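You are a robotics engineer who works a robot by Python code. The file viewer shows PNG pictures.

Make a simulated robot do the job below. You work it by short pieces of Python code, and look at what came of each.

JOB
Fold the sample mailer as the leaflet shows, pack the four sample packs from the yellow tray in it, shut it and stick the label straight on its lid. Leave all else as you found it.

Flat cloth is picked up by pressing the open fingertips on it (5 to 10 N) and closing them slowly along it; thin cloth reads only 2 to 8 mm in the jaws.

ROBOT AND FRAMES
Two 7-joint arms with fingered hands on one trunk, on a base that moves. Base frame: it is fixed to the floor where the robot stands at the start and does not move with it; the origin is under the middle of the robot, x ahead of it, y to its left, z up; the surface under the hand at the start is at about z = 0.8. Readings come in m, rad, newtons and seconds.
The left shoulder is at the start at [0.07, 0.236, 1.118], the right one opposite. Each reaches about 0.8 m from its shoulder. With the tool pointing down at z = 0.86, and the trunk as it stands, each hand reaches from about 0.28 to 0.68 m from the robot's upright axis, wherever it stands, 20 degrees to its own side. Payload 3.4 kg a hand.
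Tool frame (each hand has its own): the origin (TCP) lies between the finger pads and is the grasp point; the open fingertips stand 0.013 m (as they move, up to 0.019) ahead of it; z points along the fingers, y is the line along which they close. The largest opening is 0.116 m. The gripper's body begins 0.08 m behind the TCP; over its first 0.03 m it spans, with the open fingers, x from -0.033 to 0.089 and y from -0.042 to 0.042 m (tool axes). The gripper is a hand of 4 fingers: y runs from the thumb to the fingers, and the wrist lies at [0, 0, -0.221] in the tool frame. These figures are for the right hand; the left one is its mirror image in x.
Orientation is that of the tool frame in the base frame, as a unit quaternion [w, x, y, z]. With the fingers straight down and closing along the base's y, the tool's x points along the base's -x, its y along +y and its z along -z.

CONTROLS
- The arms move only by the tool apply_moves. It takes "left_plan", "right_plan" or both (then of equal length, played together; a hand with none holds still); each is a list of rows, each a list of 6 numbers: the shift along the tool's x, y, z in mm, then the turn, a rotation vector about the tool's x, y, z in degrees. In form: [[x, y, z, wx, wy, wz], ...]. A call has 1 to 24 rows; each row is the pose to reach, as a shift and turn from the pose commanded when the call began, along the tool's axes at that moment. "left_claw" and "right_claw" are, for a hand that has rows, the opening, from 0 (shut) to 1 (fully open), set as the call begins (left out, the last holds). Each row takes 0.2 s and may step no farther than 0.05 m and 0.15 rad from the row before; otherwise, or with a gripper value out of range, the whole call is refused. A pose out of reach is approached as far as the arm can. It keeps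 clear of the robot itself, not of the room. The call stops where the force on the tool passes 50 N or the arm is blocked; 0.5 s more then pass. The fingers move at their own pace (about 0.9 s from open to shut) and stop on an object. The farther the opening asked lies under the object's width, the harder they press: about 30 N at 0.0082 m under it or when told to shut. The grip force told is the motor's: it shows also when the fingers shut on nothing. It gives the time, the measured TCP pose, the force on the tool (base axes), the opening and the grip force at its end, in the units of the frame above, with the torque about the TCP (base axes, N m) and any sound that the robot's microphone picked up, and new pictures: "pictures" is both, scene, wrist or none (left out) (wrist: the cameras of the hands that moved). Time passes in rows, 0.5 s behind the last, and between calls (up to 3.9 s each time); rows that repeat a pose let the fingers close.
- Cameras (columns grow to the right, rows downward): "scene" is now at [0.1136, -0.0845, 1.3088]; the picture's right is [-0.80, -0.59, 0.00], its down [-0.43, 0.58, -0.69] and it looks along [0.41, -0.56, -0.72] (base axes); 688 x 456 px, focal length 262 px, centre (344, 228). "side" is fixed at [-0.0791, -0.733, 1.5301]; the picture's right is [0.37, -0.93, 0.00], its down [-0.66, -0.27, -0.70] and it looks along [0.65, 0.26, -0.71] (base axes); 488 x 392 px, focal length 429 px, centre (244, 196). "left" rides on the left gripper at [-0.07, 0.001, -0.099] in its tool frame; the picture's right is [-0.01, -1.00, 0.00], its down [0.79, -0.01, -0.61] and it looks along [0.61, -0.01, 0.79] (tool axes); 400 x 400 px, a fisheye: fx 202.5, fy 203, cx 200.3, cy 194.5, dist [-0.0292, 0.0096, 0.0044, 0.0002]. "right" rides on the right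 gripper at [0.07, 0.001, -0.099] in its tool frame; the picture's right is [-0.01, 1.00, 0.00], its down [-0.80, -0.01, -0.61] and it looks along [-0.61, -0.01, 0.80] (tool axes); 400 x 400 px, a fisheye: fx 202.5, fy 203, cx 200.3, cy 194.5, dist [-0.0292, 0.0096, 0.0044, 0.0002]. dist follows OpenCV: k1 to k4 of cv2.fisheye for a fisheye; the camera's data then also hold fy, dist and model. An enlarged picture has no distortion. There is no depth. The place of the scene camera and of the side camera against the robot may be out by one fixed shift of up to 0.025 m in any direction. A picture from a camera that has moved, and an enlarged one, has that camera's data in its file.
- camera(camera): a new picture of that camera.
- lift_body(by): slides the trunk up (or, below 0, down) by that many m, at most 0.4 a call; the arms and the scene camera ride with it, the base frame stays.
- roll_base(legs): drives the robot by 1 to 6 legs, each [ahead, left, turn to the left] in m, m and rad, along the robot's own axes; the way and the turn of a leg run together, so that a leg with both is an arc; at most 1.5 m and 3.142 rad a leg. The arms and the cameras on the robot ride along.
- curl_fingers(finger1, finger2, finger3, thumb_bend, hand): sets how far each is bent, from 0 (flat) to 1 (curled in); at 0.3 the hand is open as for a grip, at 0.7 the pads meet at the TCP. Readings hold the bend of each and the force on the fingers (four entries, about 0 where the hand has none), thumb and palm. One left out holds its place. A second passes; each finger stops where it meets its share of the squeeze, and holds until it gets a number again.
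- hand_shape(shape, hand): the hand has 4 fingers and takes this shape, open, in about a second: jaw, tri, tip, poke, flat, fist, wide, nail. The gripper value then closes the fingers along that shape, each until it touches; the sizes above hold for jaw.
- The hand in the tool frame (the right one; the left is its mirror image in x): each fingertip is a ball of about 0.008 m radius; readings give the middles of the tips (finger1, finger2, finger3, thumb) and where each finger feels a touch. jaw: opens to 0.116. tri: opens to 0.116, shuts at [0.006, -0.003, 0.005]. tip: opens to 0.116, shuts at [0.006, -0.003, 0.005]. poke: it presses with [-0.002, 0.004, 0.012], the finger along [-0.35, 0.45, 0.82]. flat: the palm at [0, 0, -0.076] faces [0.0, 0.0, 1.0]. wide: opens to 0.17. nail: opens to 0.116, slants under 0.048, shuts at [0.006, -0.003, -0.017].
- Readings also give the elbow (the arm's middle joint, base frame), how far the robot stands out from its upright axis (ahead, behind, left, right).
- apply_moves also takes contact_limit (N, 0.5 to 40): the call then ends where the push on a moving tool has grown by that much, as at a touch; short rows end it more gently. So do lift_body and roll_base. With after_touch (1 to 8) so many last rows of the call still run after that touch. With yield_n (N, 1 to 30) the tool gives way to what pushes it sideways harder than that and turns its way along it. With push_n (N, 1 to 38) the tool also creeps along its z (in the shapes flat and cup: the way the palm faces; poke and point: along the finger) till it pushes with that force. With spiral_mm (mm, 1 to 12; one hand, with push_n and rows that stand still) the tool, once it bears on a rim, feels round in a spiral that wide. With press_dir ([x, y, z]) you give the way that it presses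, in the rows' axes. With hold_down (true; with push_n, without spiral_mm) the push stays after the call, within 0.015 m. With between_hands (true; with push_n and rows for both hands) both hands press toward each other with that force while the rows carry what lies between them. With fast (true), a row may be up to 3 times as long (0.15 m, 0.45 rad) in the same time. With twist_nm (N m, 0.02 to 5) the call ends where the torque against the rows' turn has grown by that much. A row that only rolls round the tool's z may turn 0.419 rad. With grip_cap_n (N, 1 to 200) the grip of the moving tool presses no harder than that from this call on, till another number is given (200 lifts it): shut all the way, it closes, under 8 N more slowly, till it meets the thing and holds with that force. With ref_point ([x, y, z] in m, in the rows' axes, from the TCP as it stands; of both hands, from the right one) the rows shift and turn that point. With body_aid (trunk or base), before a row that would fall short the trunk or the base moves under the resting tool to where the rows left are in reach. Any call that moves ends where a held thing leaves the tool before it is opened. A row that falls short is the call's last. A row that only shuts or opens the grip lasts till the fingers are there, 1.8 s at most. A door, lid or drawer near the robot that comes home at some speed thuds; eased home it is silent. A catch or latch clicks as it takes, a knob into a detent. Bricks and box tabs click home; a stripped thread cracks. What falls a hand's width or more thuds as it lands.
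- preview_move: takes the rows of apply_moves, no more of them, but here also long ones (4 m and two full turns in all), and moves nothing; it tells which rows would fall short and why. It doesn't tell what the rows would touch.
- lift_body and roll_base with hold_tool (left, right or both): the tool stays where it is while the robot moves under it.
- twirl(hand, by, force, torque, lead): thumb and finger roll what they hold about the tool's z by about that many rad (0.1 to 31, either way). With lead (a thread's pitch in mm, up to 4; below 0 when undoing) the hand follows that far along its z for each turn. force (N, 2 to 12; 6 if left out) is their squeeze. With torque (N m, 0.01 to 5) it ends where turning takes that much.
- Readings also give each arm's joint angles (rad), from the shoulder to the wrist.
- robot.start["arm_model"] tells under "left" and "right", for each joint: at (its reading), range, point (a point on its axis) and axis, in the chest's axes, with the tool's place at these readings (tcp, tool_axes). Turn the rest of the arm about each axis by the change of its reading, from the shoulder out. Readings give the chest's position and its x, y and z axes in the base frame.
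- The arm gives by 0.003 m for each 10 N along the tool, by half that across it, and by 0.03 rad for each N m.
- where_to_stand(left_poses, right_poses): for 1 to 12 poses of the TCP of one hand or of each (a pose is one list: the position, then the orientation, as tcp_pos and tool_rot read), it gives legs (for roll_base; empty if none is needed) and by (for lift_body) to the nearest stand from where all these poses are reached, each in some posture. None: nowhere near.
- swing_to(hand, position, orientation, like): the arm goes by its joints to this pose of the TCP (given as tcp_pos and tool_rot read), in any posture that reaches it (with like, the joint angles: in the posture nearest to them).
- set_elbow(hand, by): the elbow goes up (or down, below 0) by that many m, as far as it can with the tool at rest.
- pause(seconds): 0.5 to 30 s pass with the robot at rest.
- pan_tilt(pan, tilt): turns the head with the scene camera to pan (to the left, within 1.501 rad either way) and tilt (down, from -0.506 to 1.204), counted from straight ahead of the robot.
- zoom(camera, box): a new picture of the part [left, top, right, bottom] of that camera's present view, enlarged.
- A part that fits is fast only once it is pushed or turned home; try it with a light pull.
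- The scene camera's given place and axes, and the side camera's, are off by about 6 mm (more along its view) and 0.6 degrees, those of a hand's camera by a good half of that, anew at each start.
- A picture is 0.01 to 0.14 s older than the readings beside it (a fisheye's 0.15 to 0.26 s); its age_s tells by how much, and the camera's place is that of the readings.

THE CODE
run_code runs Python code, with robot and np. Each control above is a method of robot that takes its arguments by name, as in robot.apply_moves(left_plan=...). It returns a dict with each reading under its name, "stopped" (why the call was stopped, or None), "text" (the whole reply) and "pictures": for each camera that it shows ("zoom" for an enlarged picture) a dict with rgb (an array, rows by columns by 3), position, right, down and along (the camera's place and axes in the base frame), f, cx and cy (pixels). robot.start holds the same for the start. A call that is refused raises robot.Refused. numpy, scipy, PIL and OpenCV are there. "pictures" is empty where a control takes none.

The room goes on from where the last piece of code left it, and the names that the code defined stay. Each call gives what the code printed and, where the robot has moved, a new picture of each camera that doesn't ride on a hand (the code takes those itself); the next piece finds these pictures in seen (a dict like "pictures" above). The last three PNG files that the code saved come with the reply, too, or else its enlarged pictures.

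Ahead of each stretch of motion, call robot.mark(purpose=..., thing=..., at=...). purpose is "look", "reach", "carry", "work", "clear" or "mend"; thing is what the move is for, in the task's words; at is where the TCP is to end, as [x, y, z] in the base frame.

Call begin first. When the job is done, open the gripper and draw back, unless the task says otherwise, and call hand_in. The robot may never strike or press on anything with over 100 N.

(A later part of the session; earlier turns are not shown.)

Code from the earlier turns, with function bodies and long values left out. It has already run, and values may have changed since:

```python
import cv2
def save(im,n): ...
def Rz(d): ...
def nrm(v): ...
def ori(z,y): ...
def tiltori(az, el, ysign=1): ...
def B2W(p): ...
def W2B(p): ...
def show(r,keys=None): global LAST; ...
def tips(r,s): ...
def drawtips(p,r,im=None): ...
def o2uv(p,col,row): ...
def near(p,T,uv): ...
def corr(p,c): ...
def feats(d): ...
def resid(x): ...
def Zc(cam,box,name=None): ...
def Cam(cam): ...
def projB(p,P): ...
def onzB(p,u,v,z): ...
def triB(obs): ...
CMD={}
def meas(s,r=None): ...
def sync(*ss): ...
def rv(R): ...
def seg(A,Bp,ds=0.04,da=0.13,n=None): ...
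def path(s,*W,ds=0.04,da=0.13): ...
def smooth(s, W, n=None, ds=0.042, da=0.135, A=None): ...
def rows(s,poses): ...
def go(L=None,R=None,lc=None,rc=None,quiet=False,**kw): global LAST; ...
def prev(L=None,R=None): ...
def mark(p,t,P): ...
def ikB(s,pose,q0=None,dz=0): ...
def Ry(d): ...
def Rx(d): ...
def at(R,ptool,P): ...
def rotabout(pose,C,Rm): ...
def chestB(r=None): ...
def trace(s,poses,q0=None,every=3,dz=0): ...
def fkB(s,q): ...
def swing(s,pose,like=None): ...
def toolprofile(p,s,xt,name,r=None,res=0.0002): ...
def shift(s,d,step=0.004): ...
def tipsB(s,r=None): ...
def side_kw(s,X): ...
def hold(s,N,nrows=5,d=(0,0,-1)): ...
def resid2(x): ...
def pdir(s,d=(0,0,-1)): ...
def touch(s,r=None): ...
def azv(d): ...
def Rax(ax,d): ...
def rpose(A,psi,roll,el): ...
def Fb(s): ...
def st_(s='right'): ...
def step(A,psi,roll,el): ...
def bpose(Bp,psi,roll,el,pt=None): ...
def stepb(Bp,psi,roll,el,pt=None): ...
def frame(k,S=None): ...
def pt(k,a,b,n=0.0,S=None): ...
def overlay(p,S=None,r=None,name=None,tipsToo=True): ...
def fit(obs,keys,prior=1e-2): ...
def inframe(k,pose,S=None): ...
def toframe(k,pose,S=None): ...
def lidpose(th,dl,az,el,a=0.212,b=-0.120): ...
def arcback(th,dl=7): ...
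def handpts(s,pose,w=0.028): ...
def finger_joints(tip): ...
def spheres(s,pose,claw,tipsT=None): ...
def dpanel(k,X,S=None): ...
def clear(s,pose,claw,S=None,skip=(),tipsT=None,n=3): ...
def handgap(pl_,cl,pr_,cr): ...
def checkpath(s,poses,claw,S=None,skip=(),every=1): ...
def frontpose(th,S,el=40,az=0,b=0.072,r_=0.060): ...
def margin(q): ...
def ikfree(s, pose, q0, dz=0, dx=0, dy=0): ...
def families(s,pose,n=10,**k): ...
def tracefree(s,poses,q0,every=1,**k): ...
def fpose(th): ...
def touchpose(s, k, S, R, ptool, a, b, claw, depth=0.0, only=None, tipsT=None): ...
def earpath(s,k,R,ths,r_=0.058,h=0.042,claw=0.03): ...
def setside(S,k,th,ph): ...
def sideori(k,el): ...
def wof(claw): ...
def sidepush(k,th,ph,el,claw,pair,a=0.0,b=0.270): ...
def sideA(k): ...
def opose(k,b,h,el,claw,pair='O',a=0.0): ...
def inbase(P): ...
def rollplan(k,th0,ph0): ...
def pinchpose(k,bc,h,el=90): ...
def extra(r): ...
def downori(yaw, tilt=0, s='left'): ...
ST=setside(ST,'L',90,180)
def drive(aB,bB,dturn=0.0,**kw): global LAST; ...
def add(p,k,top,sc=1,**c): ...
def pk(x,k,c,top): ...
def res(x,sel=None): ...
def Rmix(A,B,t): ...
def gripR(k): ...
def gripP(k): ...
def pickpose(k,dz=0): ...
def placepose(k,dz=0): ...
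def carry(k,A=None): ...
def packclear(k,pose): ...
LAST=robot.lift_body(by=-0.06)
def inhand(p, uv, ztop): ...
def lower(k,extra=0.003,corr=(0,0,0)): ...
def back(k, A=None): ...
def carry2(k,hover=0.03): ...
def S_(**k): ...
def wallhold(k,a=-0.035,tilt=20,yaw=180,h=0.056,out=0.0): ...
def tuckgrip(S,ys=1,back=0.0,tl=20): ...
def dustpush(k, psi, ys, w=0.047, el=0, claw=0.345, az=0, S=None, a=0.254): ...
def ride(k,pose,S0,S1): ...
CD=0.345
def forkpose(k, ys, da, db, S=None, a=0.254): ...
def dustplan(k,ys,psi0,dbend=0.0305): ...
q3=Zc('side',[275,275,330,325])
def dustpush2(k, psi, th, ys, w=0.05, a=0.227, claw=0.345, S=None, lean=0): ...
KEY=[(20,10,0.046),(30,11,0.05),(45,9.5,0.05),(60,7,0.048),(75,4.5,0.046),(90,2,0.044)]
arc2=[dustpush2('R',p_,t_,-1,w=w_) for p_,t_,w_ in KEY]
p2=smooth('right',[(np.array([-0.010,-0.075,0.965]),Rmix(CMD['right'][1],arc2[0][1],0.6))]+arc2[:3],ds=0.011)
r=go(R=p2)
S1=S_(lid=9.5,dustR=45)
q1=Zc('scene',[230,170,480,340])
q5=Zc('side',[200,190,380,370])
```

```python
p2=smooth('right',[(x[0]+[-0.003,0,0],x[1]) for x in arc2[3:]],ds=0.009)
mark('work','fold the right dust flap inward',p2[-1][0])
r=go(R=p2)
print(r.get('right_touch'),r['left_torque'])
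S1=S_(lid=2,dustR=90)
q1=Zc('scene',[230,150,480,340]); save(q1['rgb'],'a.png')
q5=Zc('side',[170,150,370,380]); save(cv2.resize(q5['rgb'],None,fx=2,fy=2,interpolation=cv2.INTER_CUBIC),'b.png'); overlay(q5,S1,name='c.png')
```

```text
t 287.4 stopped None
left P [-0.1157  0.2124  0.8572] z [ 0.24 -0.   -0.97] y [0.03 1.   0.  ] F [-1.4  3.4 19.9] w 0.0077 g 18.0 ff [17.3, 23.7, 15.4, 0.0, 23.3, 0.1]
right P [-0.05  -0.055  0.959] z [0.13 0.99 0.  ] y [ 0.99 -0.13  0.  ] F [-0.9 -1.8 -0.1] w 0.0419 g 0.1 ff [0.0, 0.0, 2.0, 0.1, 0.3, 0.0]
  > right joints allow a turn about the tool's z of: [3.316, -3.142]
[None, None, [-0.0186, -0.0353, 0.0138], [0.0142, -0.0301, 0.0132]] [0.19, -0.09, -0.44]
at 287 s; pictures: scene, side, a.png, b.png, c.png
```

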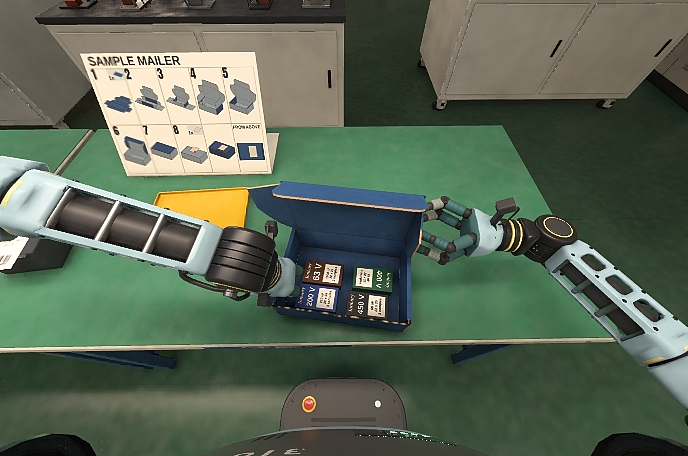

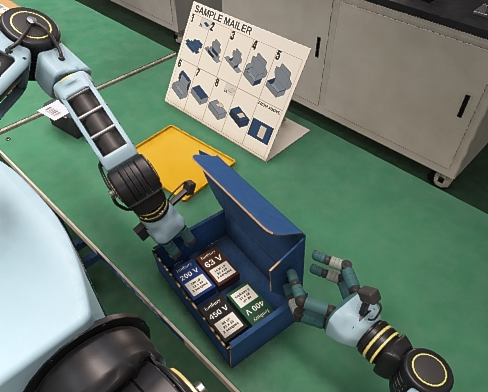

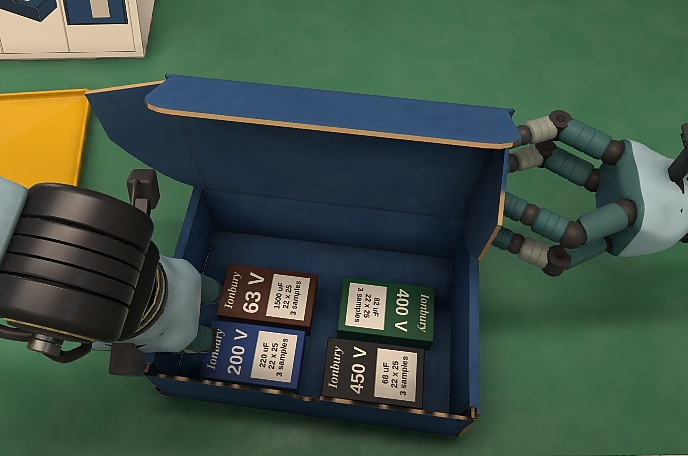

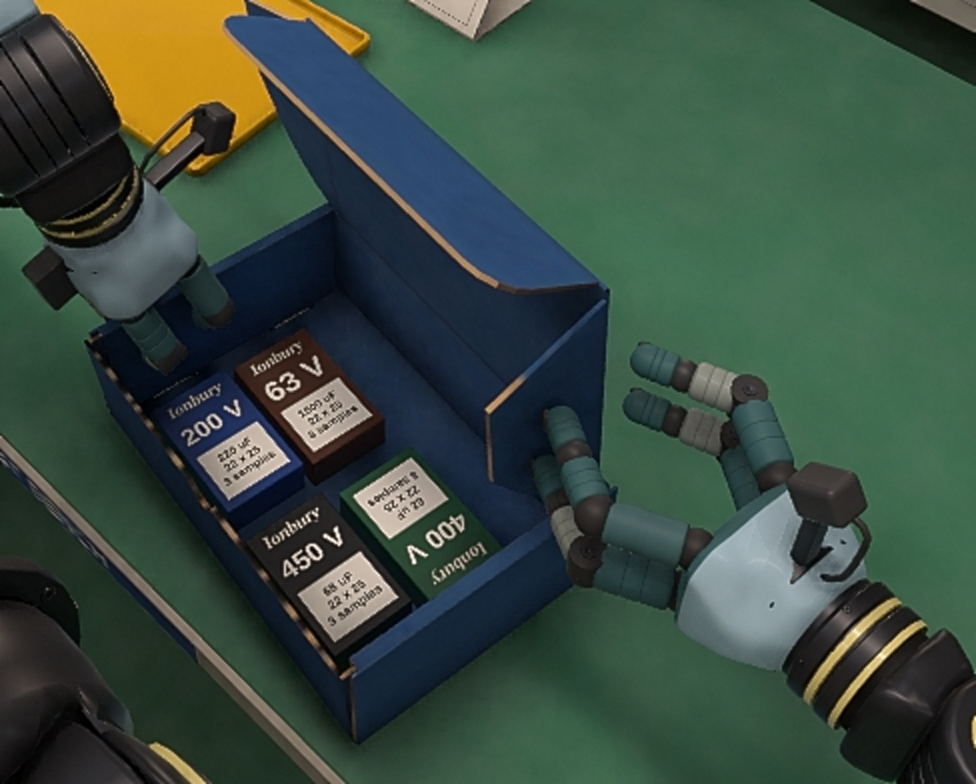

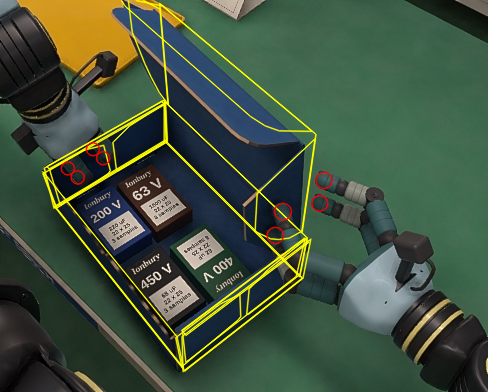

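```python
ST.update(lid=6,dustR=90,dustL=0)
fit([(q1,'lid',0.33,-0.118,514,111),(q1,'lid',0.33,0.118,167,76),(q1,'dustR',0.2985,-0.1865,501,224),(q1,'dustR',0.237,-0.1865,480,260),(q1,'dustL',0.2985,0.1865,86,92),(q1,'front',-0.162,-0.126,473,419),(q1,'front',-0.162,0.126,145,373),(q1,'base',0.0835,-0.121,453,256),(q1,'base',0.0835,0.121,213,230),(q1,'tuck',0.404,-0.093,491,146),(q1,'tuck',0.404,0.093,163,111),
 (q5,'dustR',0.2985,-0.1865,489/2,412/2),(q5,'dustR',0.237,-0.1865,492/2,481/2),(q5,'lid',0.33,-0.118,606/2,288/2),(q5,'front',-0.162,-0.126,341/2,678/2),(q5,'front',-0.162,0.126,87/2,346/2),(q5,'base',0.0835,0.121,336/2,290/2),(q5,'tuck',0.404,-0.093,494/2,282/2)],['a','b','yaw','lid','dustR','tuck','dustL','front'])
def inlid(X,S=None):
    R_,t_=frame('lid',S or ST); return (np.asarray(X)-t_)@R_
print(np.round(inlid(tipsB('right')),4))
overlay(q5,name='c.png')
```

```text
{'a': -0.0968, 'b': 0.0841, 'yaw': -8.4, 'lid': 5.9, 'dustR': 90.8, 'tuck': 52.3, 'dustL': -1.7, 'front': 85.5} res mm [  0.5  -0.2  -1.1   0.2  -0.3  -0.7   0.2  -1.8  -0.3  -0.1   2.3   0.3
   0.4   1.6   0.3   3.    2.1   1.2   0.4   0.    1.6   0.9   1.4  -1.
   2.1  -1.5   1.6   1.    1.7   0.4  -0.4  -2.1   2.9   0.9 -10.9  -7.2]
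[[ 0.2603 -0.1252 -0.0202]
 [ 0.2217 -0.1249 -0.0169]
 [ 0.2286 -0.1263  0.0433]
 [ 0.266  -0.128   0.0352]]
at 287 s; pictures: c.png
```

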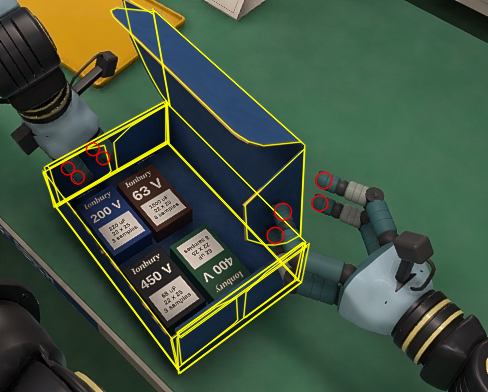

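```python
P,R=CMD['right']; eb=Rz(ST['yaw'])@[0,1,0]; ea=Rz(ST['yaw'])@[1,0,0]
Pend=P+0.035*eb+0.002*ea+[0,0,0.010]
p3=seg((P,R),(Pend,R),0.006)
r=go(R=p3,rc=0.30,contact_limit=9)
print(r.get('right_touch'),r['right_fingertips'],r['left_torque'])
q1=Zc('scene',[230,150,480,340]); save(q1['rgb'],'a.png')
q5=Zc('side',[170,150,370,380]); save(cv2.resize(q5['rgb'],None,fx=2,fy=2,interpolation=cv2.INTER_CUBIC),'b.png')
pR=Cam('right'); save(cv2.resize(pR['rgb'],None,fx=2,fy=2),'c.png')
```

```text
t 289.5 stopped stopped in row 7 (right hand): the force on the tool changed by as much as was asked; the commanded pose now lies on the row's line, as far along as the tool got
left P [-0.116   0.2152  0.8573] z [ 0.24  0.   -0.97] y [0.01 1.   0.  ] F [-0.7 11.2 22.3] w 0.0071 g 17.6 ff [21.6, 22.4, 17.4, 0.0, 16.1, 0.0]
right P [-0.0436 -0.0326  0.9662] z [ 0.14  0.99 -0.  ] y [ 0.99 -0.14  0.  ] F [ 1.4 -5.4 -1.3] w 0.036 g 0.1 ff [1.2, 3.7, 1.1, 0.1, 0.0, 0.0]
  > right joints allow a turn about the tool's z of: [3.316, -3.142]
  > stopped in row 7 (right hand): the force on the tool changed by as much as was asked; the commanded pose now lies on the row's line, as far along as the tool got
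[[0.0179, 0.0246, 0.0108], [-0.0199, 0.0302, 0.0128], [-0.0207, -0.0292, 0.0143], None] [[0.0193, 0.0256, 0.0049], [-0.0185, 0.0305, 0.0062], [-0.0188, -0.0255, 0.005], [0.0187, -0.0249, 0.0045]] [0.22, -0.06, 0.09]
at 289 s; pictures: scene, side, a.png, b.png, c.png
```

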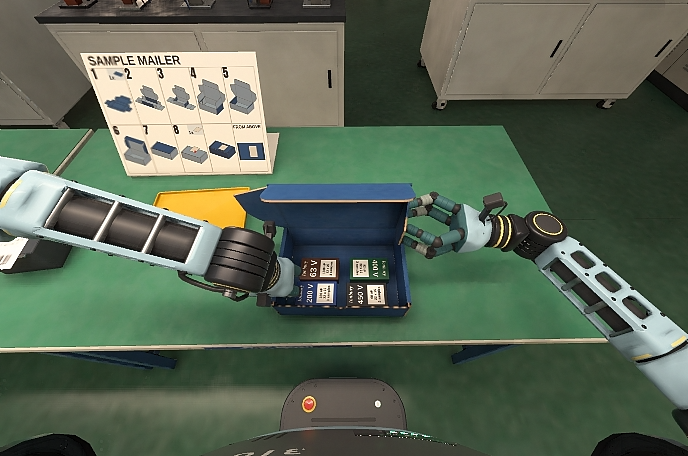

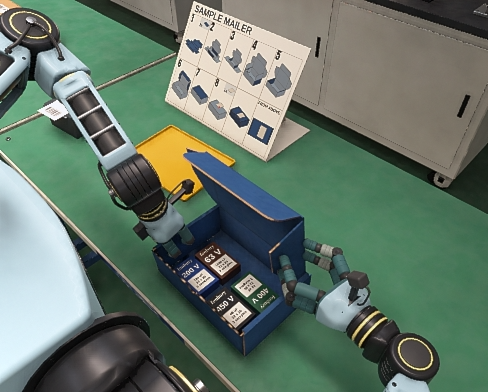

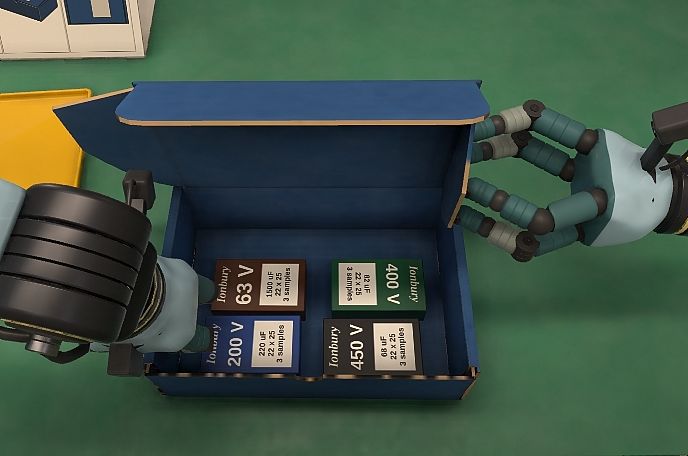

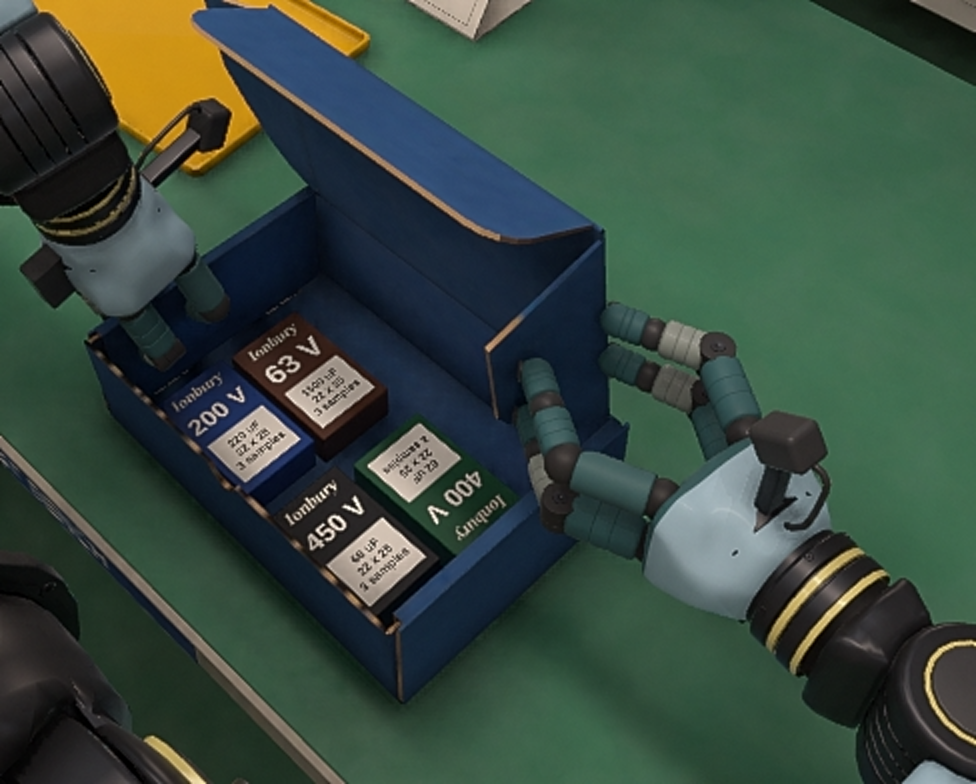

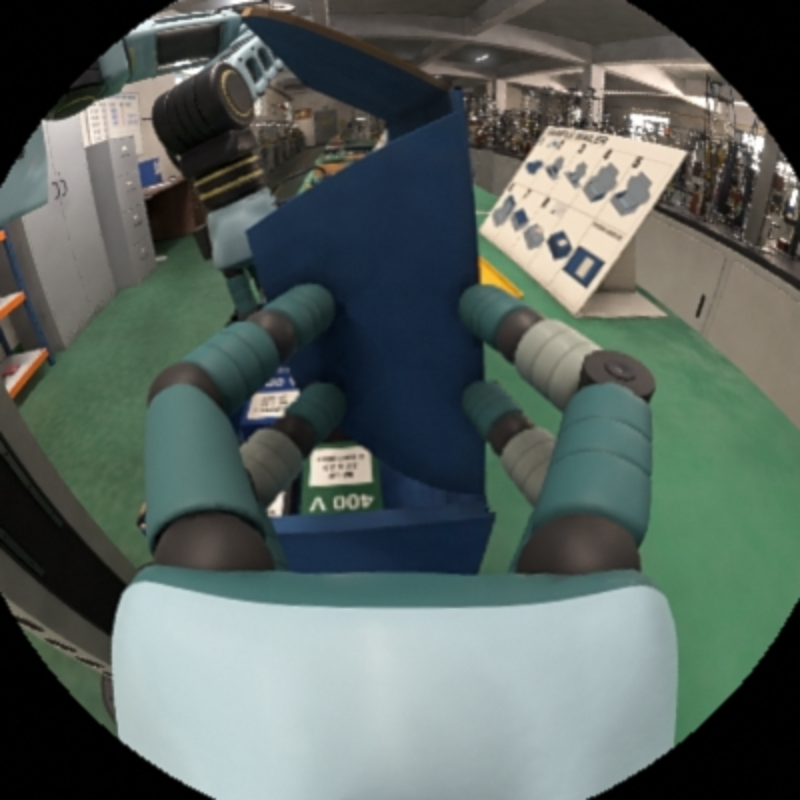

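```python
ST.update(yaw=0,a=-0.078,b=0.09,lid=5)
fit([(q1,'lid',0.33,-0.118,481,82),(q1,'lid',0.33,0.118,133,82),(q1,'dustR',0.2985,-0.1865,464,192),(q1,'dustR',0.237,-0.1865,449,228),(q1,'dustL',0.2985,0.1865,53,109),(q1,'front',-0.162,-0.126,474,377),(q1,'front',-0.162,0.126,147,374),(q1,'base',0.0835,-0.121,435,229),(q1,'base',0.0835,0.121,199,229),(q1,'tuck',0.404,-0.093,467,122),(q1,'tuck',0.404,0.093,140,123),
 (q5,'dustR',0.2985,-0.1865,489/2,350/2),(q5,'dustR',0.237,-0.1865,498/2,417/2),(q5,'lid',0.33,-0.118,603/2,231/2),(q5,'front',-0.162,-0.126,388/2,633/2),(q5,'front',-0.162,0.126,86/2,346/2),(q5,'base',0.0835,0.121,322/2,274/2)],['a','b','yaw','lid','dustR','tuck','dustL','front','roll'])
print(np.round(inlid(tipsB('right')),4))
overlay(q5,name='c.png')
```

```text
{'a': -0.0805, 'b': 0.0925, 'yaw': -1.9, 'lid': 8.5, 'dustR': 99.0, 'tuck': 51.7, 'dustL': -0.2, 'front': 85.7, 'roll': -1.4} res mm [-0.7  0.9  0.4  1.8 -1.1  0.2 -1.  -1.5  0.5  0.1 -0.4  1.  -0.8  0.7
 -0.6  2.  -1.1  1.2 -2.8  0.  -0.1 -0.3  1.8  0.1  1.9  0.1  1.4  1.7
  1.2  1.1  1.  -1.6  1.5  1.3]
[[ 0.2676 -0.126   0.0025]
 [ 0.2295 -0.1244  0.003 ]
 [ 0.2373 -0.1197  0.0583]
 [ 0.2743 -0.1211  0.0523]]
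at 289 s; pictures: c.png
```

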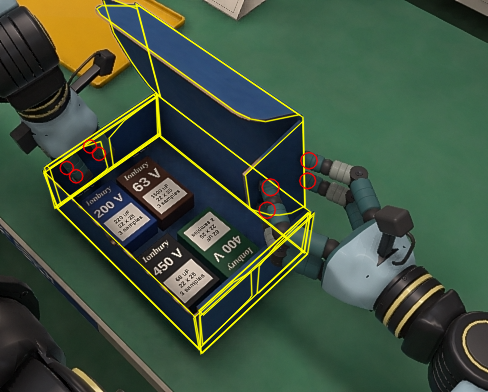

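```python
sync('right'); P,R=CMD['right']
Sn=S_(lid=2.5,yaw=-1.2,roll=0); Rl,_=frame('lid',Sn); Rn=ori(Rl@[0,1,0],-Rl[:,2])
mark('mend','get the back fingers behind the lid',P+[0.014,0.012,0])
r=go(R=smooth('right',[(P+[0.005,-0.011,0],Rmix(R,Rn,0.5))],n=2),quiet=True)
P1=P+[0.005,-0.011,0]
rows_=[(P1+[0.005,0,0.001],Rn),(P1+[0.009,0.001,0.002],Rn)]+seg((P1+[0.009,0.001,0.002],Rn),(P1+[0.009,0.024,0.003],Rn),0.006)
r=go(R=rows_,rc=0.47,contact_limit=7)
print(r.get('right_touch'),r['right_fingertips'],r['left_torque'])
q1=Zc('scene',[230,150,480,340]); save(q1['rgb'],'a.png')
q5=Zc('side',[170,150,370,380]); save(cv2.resize(q5['rgb'],None,fx=2,fy=2,interpolation=cv2.INTER_CUBIC),'b.png')
pR=Cam('right'); save(cv2.resize(pR['rgb'],None,fx=2,fy=2),'c.png')
```

```text
t 292.5 stopped None
left P [-0.1151  0.2133  0.8567] z [ 0.24  0.   -0.97] y [0.02 1.   0.01] F [-0.9  4.9 21.2] w 0.0073 g 17.6 ff [18.9, 22.3, 17.7, 0.0, 18.5, 0.0]
right P [-0.0316 -0.0196  0.9697] z [0.01 1.   0.  ] y [ 1.   -0.01  0.04] F [-0.5 -1.7 -0.3] w 0.0544 g 0.1 ff [0.0, 0.0, 1.2, 0.0, 0.5, 0.0]
  > right joints allow a turn about the tool's z of: [3.316, -3.142]
[None, None, [-0.019, -0.0325, 0.0105], [0.0189, -0.032, 0.0114]] [[0.0189, 0.0352, 0.0049], [-0.0183, 0.0341, 0.0049], [-0.0196, -0.0358, 0.0051], [0.019, -0.0353, 0.0049]] [0.25, -0.1, -0.06]
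at 293 s; pictures: scene, side, a.png, b.png, c.png
```

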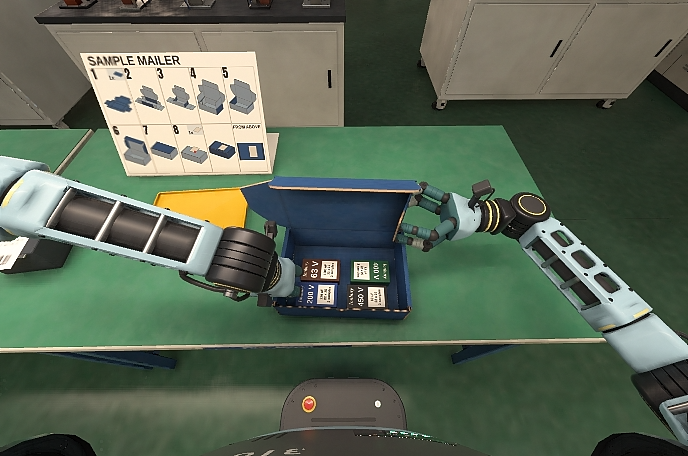

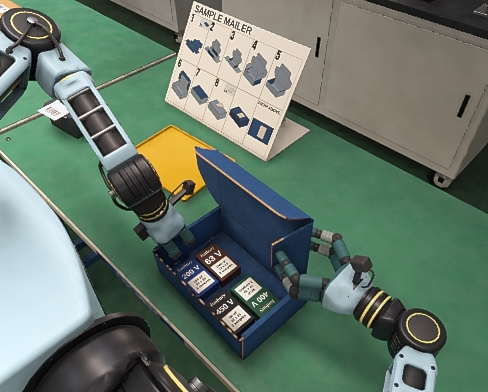

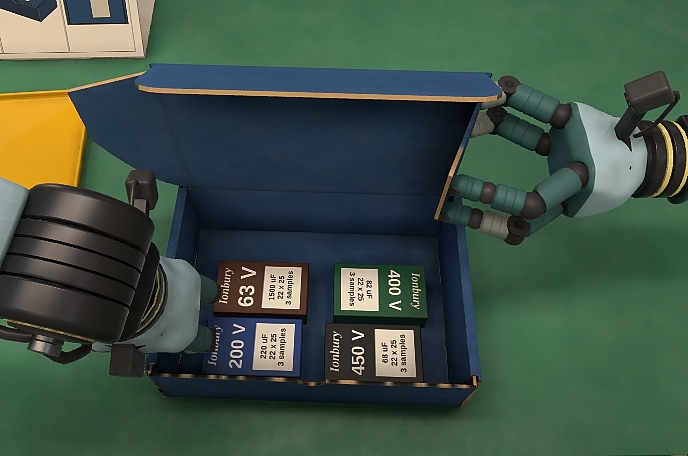

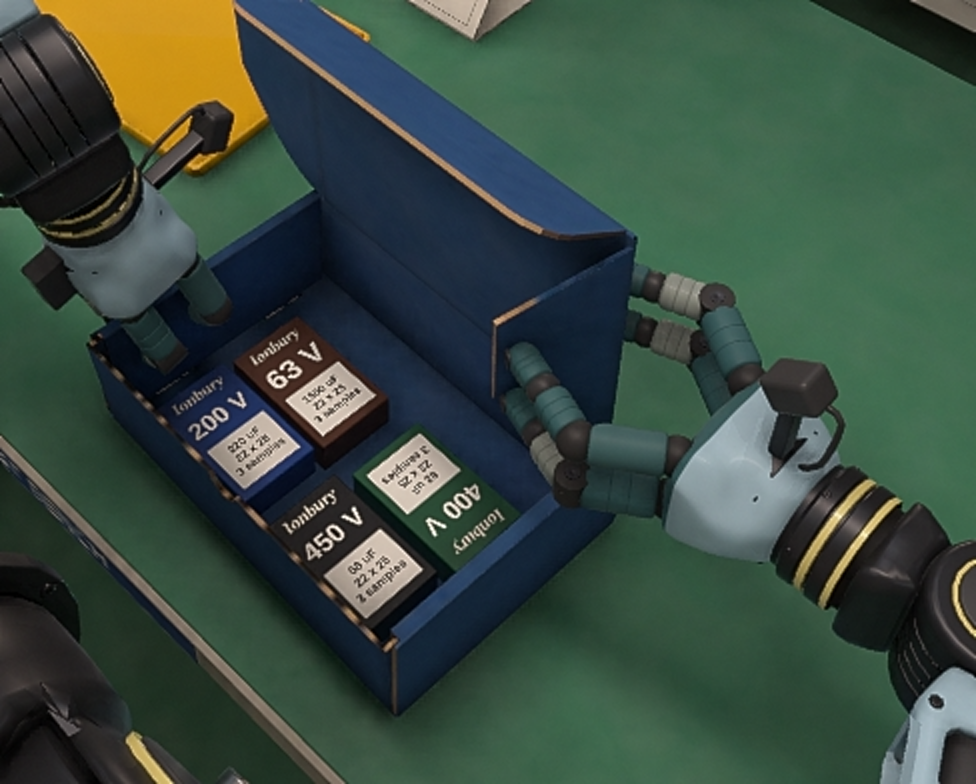

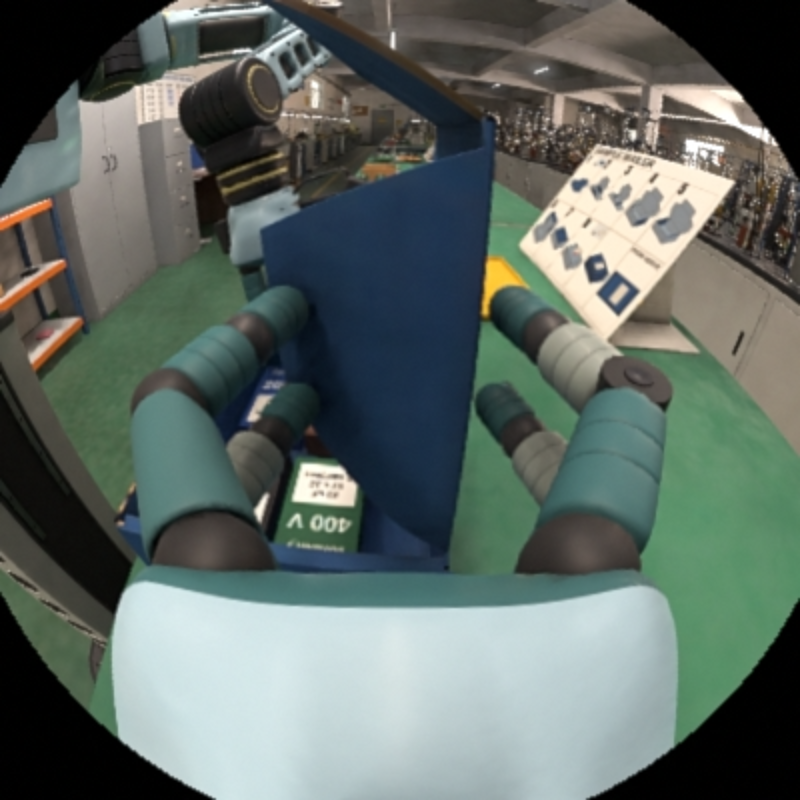

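```python
ST.update(lid=1,dustR=115,roll=0)
fit([(q1,'lid',0.33,-0.118,490,75),(q1,'lid',0.33,0.118,150,66),(q1,'dustR',0.2985,-0.1865,450,176),(q1,'dustR',0.237,-0.1865,436,219),(q1,'dustL',0.2985,0.1865,68,90),(q1,'front',-0.162,-0.126,476,385),(q1,'front',-0.162,0.126,148,375),(q1,'base',0.0835,-0.121,439,237),(q1,'base',0.0835,0.121,200,230),(q1,'tuck',0.404,-0.093,478,100),(q1,'tuck',0.404,0.093,153,91),
 (q5,'dustR',0.2985,-0.1865,496/2,322/2),(q5,'dustR',0.237,-0.1865,497/2,397/2),(q5,'lid',0.33,-0.118,634/2,238/2),(q5,'front',-0.162,-0.126,384/2,648/2),(q5,'front',-0.162,0.126,88/2,347/2),(q5,'base',0.0835,0.121,324/2,277/2)],['a','b','yaw','lid','dustR','tuck','dustL','front'])
print(np.round(inlid(tipsB('right')),4))
```

```text
{'a': -0.0845, 'b': 0.0903, 'yaw': -2.8, 'lid': 3.4, 'dustR': 111.9, 'tuck': 51.4, 'dustL': -2.9, 'front': 86.1} res mm [ 0.8  0.2 -1.4  0.6  0.5 -0.1  0.  -0.9 -1.  -0.3  0.5  1.2 -0.1  0.2
 -1.4  0.5  0.5  0.5 -0.7 -0.4  1.7  0.1  0.3  0.4 -0.7 -0.4 -0.1 -0.1
  1.2  0.5 -0.1 -1.9  1.1  0.4]
[[ 0.2728 -0.101  -0.0145]
 [ 0.2357 -0.1008 -0.0126]
 [ 0.2357 -0.1033  0.0572]
 [ 0.2743 -0.1037  0.056 ]]
at 293 s; pictures: none, as the robot has not moved
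```

```python
P,R=CMD['right']; eb=Rz(ST['yaw'])@[0,1,0]; ea=Rz(ST['yaw'])@[1,0,0]
Pend=P+0.027*eb+0.007*ea+[0,0,0.001]
mark('work','over-bend the right dust flap',Pend)
r=go(R=seg((P,R),(Pend,R),0.0055),rc=0.36,contact_limit=8)
print(r.get('right_touch'),r['right_fingertips'],r['left_torque'])
q1=Zc('scene',[230,150,480,340]); save(q1['rgb'],'a.png')
q5=Zc('side',[170,150,370,380]); save(cv2.resize(q5['rgb'],None,fx=2,fy=2,interpolation=cv2.INTER_CUBIC),'b.png')
```

```text
t 294.4 stopped None
left P [-0.1152  0.2149  0.8561] z [ 0.24  0.   -0.97] y [0.01 1.   0.  ] F [ 0.4  8.1 21.5] w 0.0073 g 18.3 ff [21.1, 21.2, 18.2, 0.1, 16.3, 0.0]
right P [-0.0225  0.0068  0.9706] z [0.01 1.   0.01] y [ 1.   -0.01  0.04] F [ 0.1 -5.2  0.1] w 0.0362 g 1.1 ff [0.5, 1.1, 1.1, 0.1, 2.8, 0.0]
  > right joints allow a turn about the tool's z of: [3.316, -3.142]
[[0.0175, 0.0164, 0.004], [-0.0194, 0.0182, 0.0048], [-0.0189, -0.0206, 0.0091], [0.0198, -0.0197, 0.0079]] [[0.0191, 0.0243, 0.0042], [-0.019, 0.0247, 0.0052], [-0.0186, -0.0264, 0.0038], [0.019, -0.0253, 0.0038]] [0.16, -0.04, 0.08]
at 294 s; pictures: scene, side, a.png, b.png
```

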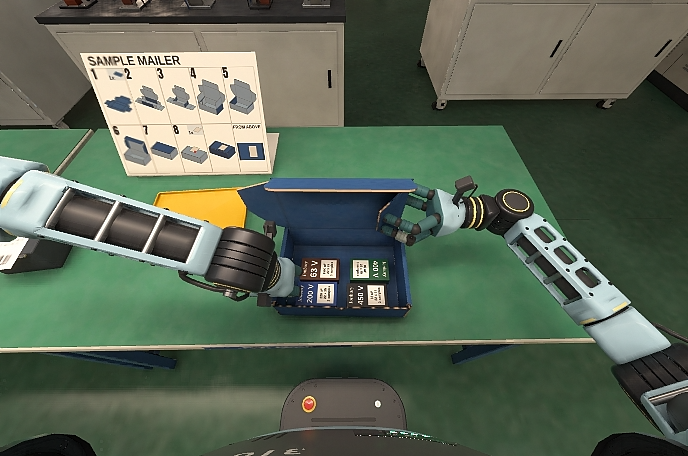

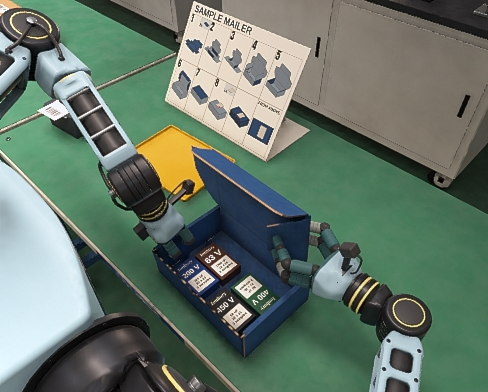

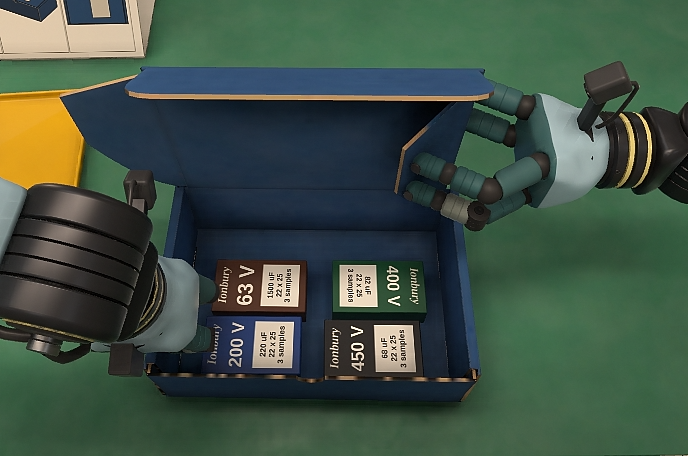

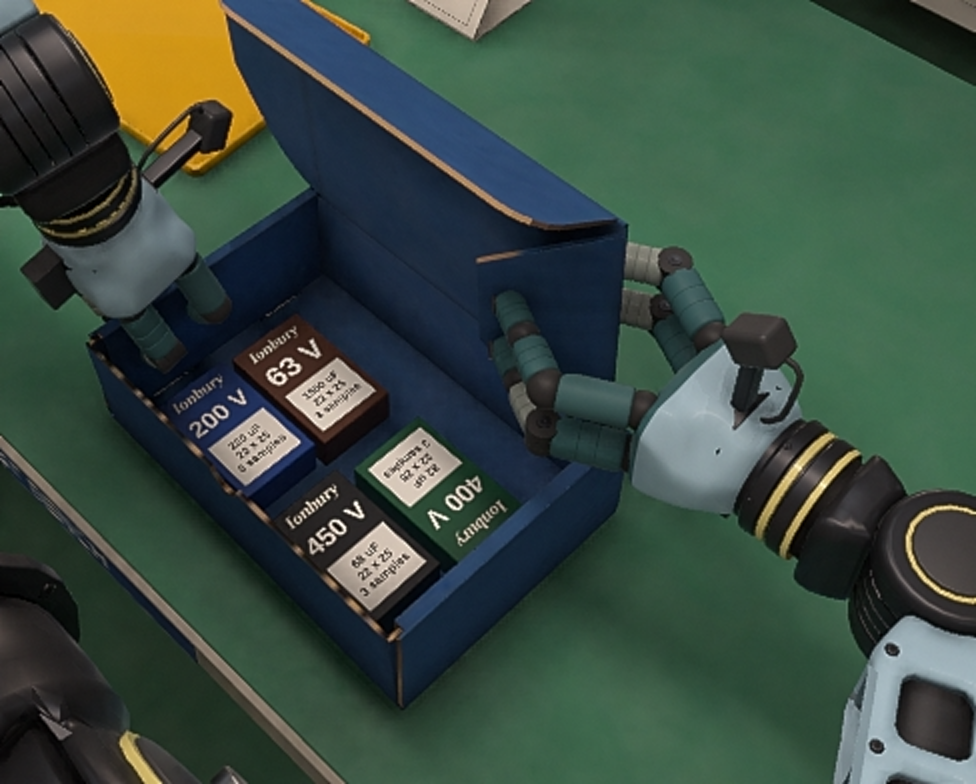

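```python
ST.update(dustR=140)
fit([(q1,'lid',0.33,-0.118,483,70),(q1,'lid',0.33,0.118,142,69),(q1,'dustR',0.2985,-0.1865,403,150),(q1,'dustR',0.237,-0.1865,397,193),(q1,'dustL',0.2985,0.1865,61,95),(q1,'front',-0.162,-0.126,474,379),(q1,'front',-0.162,0.126,147,374),(q1,'base',0.0835,-0.121,436,231),(q1,'base',0.0835,0.121,199,229),(q1,'tuck',0.404,-0.093,470,99),(q1,'tuck',0.404,0.093,145,97),
 (q5,'dustR',0.2985,-0.1865,477/2,261/2),(q5,'lid',0.33,-0.118,625/2,225/2),(q5,'front',-0.162,-0.126,389/2,640/2),(q5,'front',-0.162,0.126,87/2,347/2),(q5,'base',0.0835,0.121,322/2,275/2)],['a','b','yaw','lid','dustR','tuck','dustL','front','roll'])
print(np.round(inlid(tipsB('right')),4))
```

```text
{'a': -0.0811, 'b': 0.0915, 'yaw': -2.0, 'lid': 4.5, 'dustR': 138.7, 'tuck': 51.6, 'dustL': -2.3, 'front': 85.4, 'roll': -0.9} res mm [-0.3  1.1 -1.6  0.9  1.  -0.3 -0.6 -0.6 -0.9 -0.3  0.7  1.   0.1  0.9
 -0.9  1.2 -0.4  0.8 -2.1 -0.3  0.9 -0.   1.8  0.6  0.7  0.7  0.8  0.
  0.6 -1.7  2.1  0.7]
[[ 0.2726 -0.0808 -0.0091]
 [ 0.2345 -0.0789 -0.0079]
 [ 0.2369 -0.0815  0.0431]
 [ 0.2744 -0.0824  0.0405]]
at 294 s; pictures: none, as the robot has not moved
```

```python
ST.update(roll=0,b=0.0895,yaw=-1.6,a=-0.0805,lid=3,dustR=90,dustL=0)
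HP=at(Rz(ST['yaw'])@downori(0,20,'right'),[0.019,0,0.013],pt('base',-0.036,0,0.0245+0.004))
print(np.round(HP[0],3),clear('right',HP,0.5,S_(lid=12),n=4))
P,R=CMD['right']; eb=Rz(ST['yaw'])@[0,1,0]; ea=Rz(ST['yaw'])@[1,0,0]
W=[(P-0.025*eb-0.006*ea,R),(P-0.06*eb-0.010*ea,R),(P-0.085*eb-0.06*ea+[0,0,0.0],Rmix(R,HP[1],0.15)),(np.array([-0.15,-0.035,0.955]),Rmix(R,HP[1],0.55)),(np.array([-0.135,0.06,0.925]),Rmix(R,HP[1],0.95)),(HP[0]+[-0.012,0,0.045],HP[1]),HP]
pr=smooth('right',W,ds=0.03)
for i,p_ in enumerate(pr): print(i,np.round(p_[0],3),clear('right',p_,0.5,n=2),handgap(CMD['left'],0.05,p_,0.5))
tracefree('right',pr,LAST['right_joint angles'],every=4)
for ys in (1,-1):
    D0=dustpush2('L',0,3,ys,w=0.05,claw=0.47); print('ys',ys,'camera',np.round(-D0[1][:,0],2),np.round(D0[0],3))
    PL,RL=CMD['left']
    pl=smooth('left',[(PL+[-0.005,0,0.05],RL),(np.array([-0.10,0.29,0.945]),Rmix(RL,D0[1],0.4)),(np.array([-0.02,0.325,0.96]),Rmix(RL,D0[1],0.85)),(D0[0]+[0.008,0.035,0],D0[1]),(D0[0]+[0.008,0,0],D0[1])],ds=0.035)
    print(len(pl),sorted([(clear('left',p_,0.47,n=1)[0],i) for i,p_ in enumerate(pl)])[:3])
    tracefree('left',pl+[dustpush2('L',90,3,ys,w=0.05,claw=0.47)],LAST['left_joint angles'],every=4)
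```

```text
[-0.103  0.09   0.848] [(23.0, 'front', 'prox0'), (26.5, 'base', 'tip0'), (28.5, 'table', 'tip0'), (28.5, 'tuck', 'wrist')]
0 [-0.029 -0.021  0.97 ] [(-8.3, 'dustR', 'dip2'), (2.5, 'lid', 'tip1')] (182.6, 'pip3', 'tip2')
1 [-0.032 -0.051  0.97 ] [(6.7, 'dustR', 'tip2'), (8.6, 'lid', 'tip1')] (210.1, 'pip3', 'tip2')
2 [-0.046 -0.065  0.97 ] [(17.0, 'dustR', 'tip0'), (17.7, 'lid', 'tip0')] (224.3, 'palm', 'tip3')
3 [-0.07  -0.074  0.97 ] [(23.1, 'dustR', 'tip0'), (36.0, 'lid', 'tip0')] (231.8, 'palm', 'tip3')
4 [-0.087 -0.076  0.97 ] [(22.0, 'dustR', 'tip0'), (48.6, 'lid', 'tip1')] (232.0, 'palm', 'tip0')
5 [-0.101 -0.074  0.969] [(16.8, 'dustR', 'tip0'), (57.2, 'lid', 'tip1')] (222.6, 'palm', 'tip0')
6 [-0.114 -0.07   0.968] [(15.1, 'dustR', 'tip0'), (63.2, 'sideR', 'tip2')] (212.0, 'palm', 'tip0')
7 [-0.126 -0.064  0.966] [(17.0, 'dustR', 'tip1'), (60.2, 'sideR', 'tip2')] (200.8, 'palm', 'tip0')
8 [-0.136 -0.057  0.963] [(18.2, 'dustR', 'tip1'), (56.4, 'sideR', 'tip2')] (189.6, 'palm', 'tip0')
9 [-0.144 -0.049  0.96 ] [(16.4, 'dustR', 'mid1'), (52.1, 'sideR', 'tip2')] (178.6, 'palm', 'tip0')
10 [-0.149 -0.041  0.957] [(11.2, 'dustR', 'pip1'), (47.9, 'sideR', 'tip2')] (168.1, 'palm', 'tip0')
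11 [-0.15  -0.033  0.954] [(13.8, 'dustR', 'pip1'), (44.2, 'sideR', 'tip2')] (158.0, 'palm', 'tip0')
12 [-0.149 -0.023  0.951] [(21.2, 'dustR', 'prox1'), (40.8, 'sideR', 'tip2')] (146.9, 'palm', 'tip0')
13 [-0.148 -0.011  0.949] [(30.1, 'dustR', 'prox1'), (38.3, 'sideR', 'tip2')] (133.7, 'palm', 'tip0')
14 [-0.147  0.002  0.945] [(20.7, 'dustR', 'box'), (37.8, 'spineR', 'tip2')] (119.7, 'palm', 'tip0')
15 [-0.144  0.017  0.941] [(23.0, 'dustR', 'box'), (37.9, 'front', 'tip3')] (101.6, 'palm', 'pip0')
16 [-0.141  0.033  0.937] [(34.0, 'front', 'tip3'), (38.7, 'dustR', 'box')] (81.3, 'palm', 'pip0')
17 [-0.138  0.048  0.93 ] [(30.5, 'front', 'tip3'), (50.4, 'innerR', 'tip3')] (60.8, 'palm', 'pip0')
18 [-0.133  0.065  0.922] [(27.2, 'front', 'tip3'), (56.5, 'dustR', 'pip2')] (41.9, 'palm', 'pip0')
19 [-0.12   0.087  0.902] [(27.3, 'front', 'tip3'), (64.3, 'dustR', 'pip2')] (20.5, 'palm', 'pip1')
20 [-0.11   0.09   0.878] [(28.4, 'front', 'mid0'), (56.3, 'base', 'tip0')] (13.2, 'wrist', 'wrist')
21 [-0.103  0.09   0.848] [(23.0, 'front', 'prox0'), (26.5, 'base', 'tip0')] (10.7, 'pip3', 'pip1')
    0 [ 0.19  0.69 -0.31  1.66  2.27 -1.27  0.01] 0.0 0.6 [-0.33 -0.31  0.98]
    4 [ 0.07  0.95 -0.2   1.84  2.24 -1.39 -0.14] 0.0 0.62 [-0.36 -0.36  1.02]
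    8 [ 0.1   1.11 -0.23  2.17  1.97 -1.36 -0.16] 0.0 0.34 [-0.36 -0.38  1.06]
    12 [ 0.59  1.09 -0.7   2.39  1.56 -1.41  0.  ] 0.001 0.12 [-0.3  -0.38  1.08]
    16 [ 1.45  0.75 -1.59  2.41  1.27 -1.41  0.3 ] 0.001 0.1 [-0.18 -0.31  1.16]
    20 [ 1.61  0.26 -1.93  2.14  1.08 -1.38  0.42] 0.0 0.38 [-0.13 -0.19  1.19]
    21 [ 1.53  0.26 -1.97  2.07  0.99 -1.36  0.4 ] 0.0 0.44 [-0.13 -0.19  1.16]
ys 1 camera [-0.  0. -1.] [0.056 0.259 0.963]
20 [((6.0, 'dustL', 'mid1'), 19), ((18.5, 'dustL', 'tip1'), 18), ((18.7, 'sideL', 'tip1'), 0)]
    0 [ 1.68  0.81 -1.97  2.43 -2.02  1.33  0.12] 0.001 0.08 [-0.18  0.51  1.19]
    4 [ 1.68  1.16 -1.81  2.33 -1.53  1.21 -0.19] 0.0 0.18 [-0.25  0.57  1.19]
    8 [ 1.58  1.34 -1.77  2.03 -1.02  1.23 -0.51] 0.0 0.48 [-0.3   0.59  1.18]
    12 [ 1.51  1.29 -1.85  1.67 -0.54  1.32 -0.65] 0.0 0.69 [-0.28  0.58  1.17]
    16 [ 1.41  1.06 -1.96  1.23 -0.01  1.46 -0.66] 0.0 0.54 [-0.23  0.55  1.15]
    20 [ 1.09  1.06 -1.63  1.51  0.02  1.13 -0.54] 0.0 0.88 [-0.25  0.55  1.11]
ys -1 camera [ 0. -0.  1.] [0.056 0.259 0.963]
18 [((6.0, 'dustL', 'mid3'), 17), ((18.6, 'dustL', 'tip3'), 16), ((18.7, 'sideL', 'tip1'), 0)]
    0 [ 1.68  0.81 -1.97  2.43 -2.02  1.33  0.12] 0.001 0.08 [-0.18  0.51  1.19]
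    4 [ 0.1   1.03 -0.26  2.5  -2.    1.45 -0.95] 0.385 0.01 [-0.34  0.56  1.04]
    8 [-0.45  0.53  0.44  2.41 -1.74  1.37 -1.98] 0.001 0.1 [-0.46  0.48  0.96]
    12 [-0.15  0.59  0.32  1.87 -1.26  1.48 -2.62] 0.0 0.38 [-0.39  0.49  0.96]
    16 [ 0.57  0.23  0.34  1.05 -1.57  1.94 -2.99] 0.184 0.01 [-0.22  0.4   0.97]
    18 [ 0.21  0.35  0.02  1.51 -1.22  1.62 -2.98] 0.001 0.02 [-0.31  0.42  0.94]
at 294 s; pictures: none, as the robot has not moved
```

```python
mark('clear','let go of the right dust flap',P-0.075*eb)
r=go(R=smooth('right',[(P-0.025*eb-0.006*ea,R),(P-0.06*eb-0.010*ea,R),(P-0.078*eb-0.025*ea,R)],ds=0.02),rc=0.5)
q1=Zc('scene',[230,150,480,340]); save(q1['rgb'],'a.png')
q5=Zc('side',[170,150,370,380]); save(cv2.resize(q5['rgb'],None,fx=2,fy=2,interpolation=cv2.INTER_CUBIC),'b.png')
overlay(q1,name='c.png')
```

```text
t 296.8 stopped None
left P [-0.1148  0.2143  0.8571] z [ 0.25  0.   -0.97] y [0.02 1.   0.01] F [-2.9  4.5 20.8] w 0.0073 g 18.0 ff [19.6, 21.3, 18.2, 0.0, 17.9, 0.1]
right P [-0.0488 -0.0683  0.969 ] z [0.01 1.   0.01] y [ 1.   -0.01  0.04] F [0.3 0.1 0.6] w 0.0584 g 0.0 ff [0.0, 0.0, 0.0, 0.1, 0.0, 0.0]
  > right joints allow a turn about the tool's z of: [3.316, -3.142]
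at 297 s; pictures: scene, side, a.png, b.png, c.png
```

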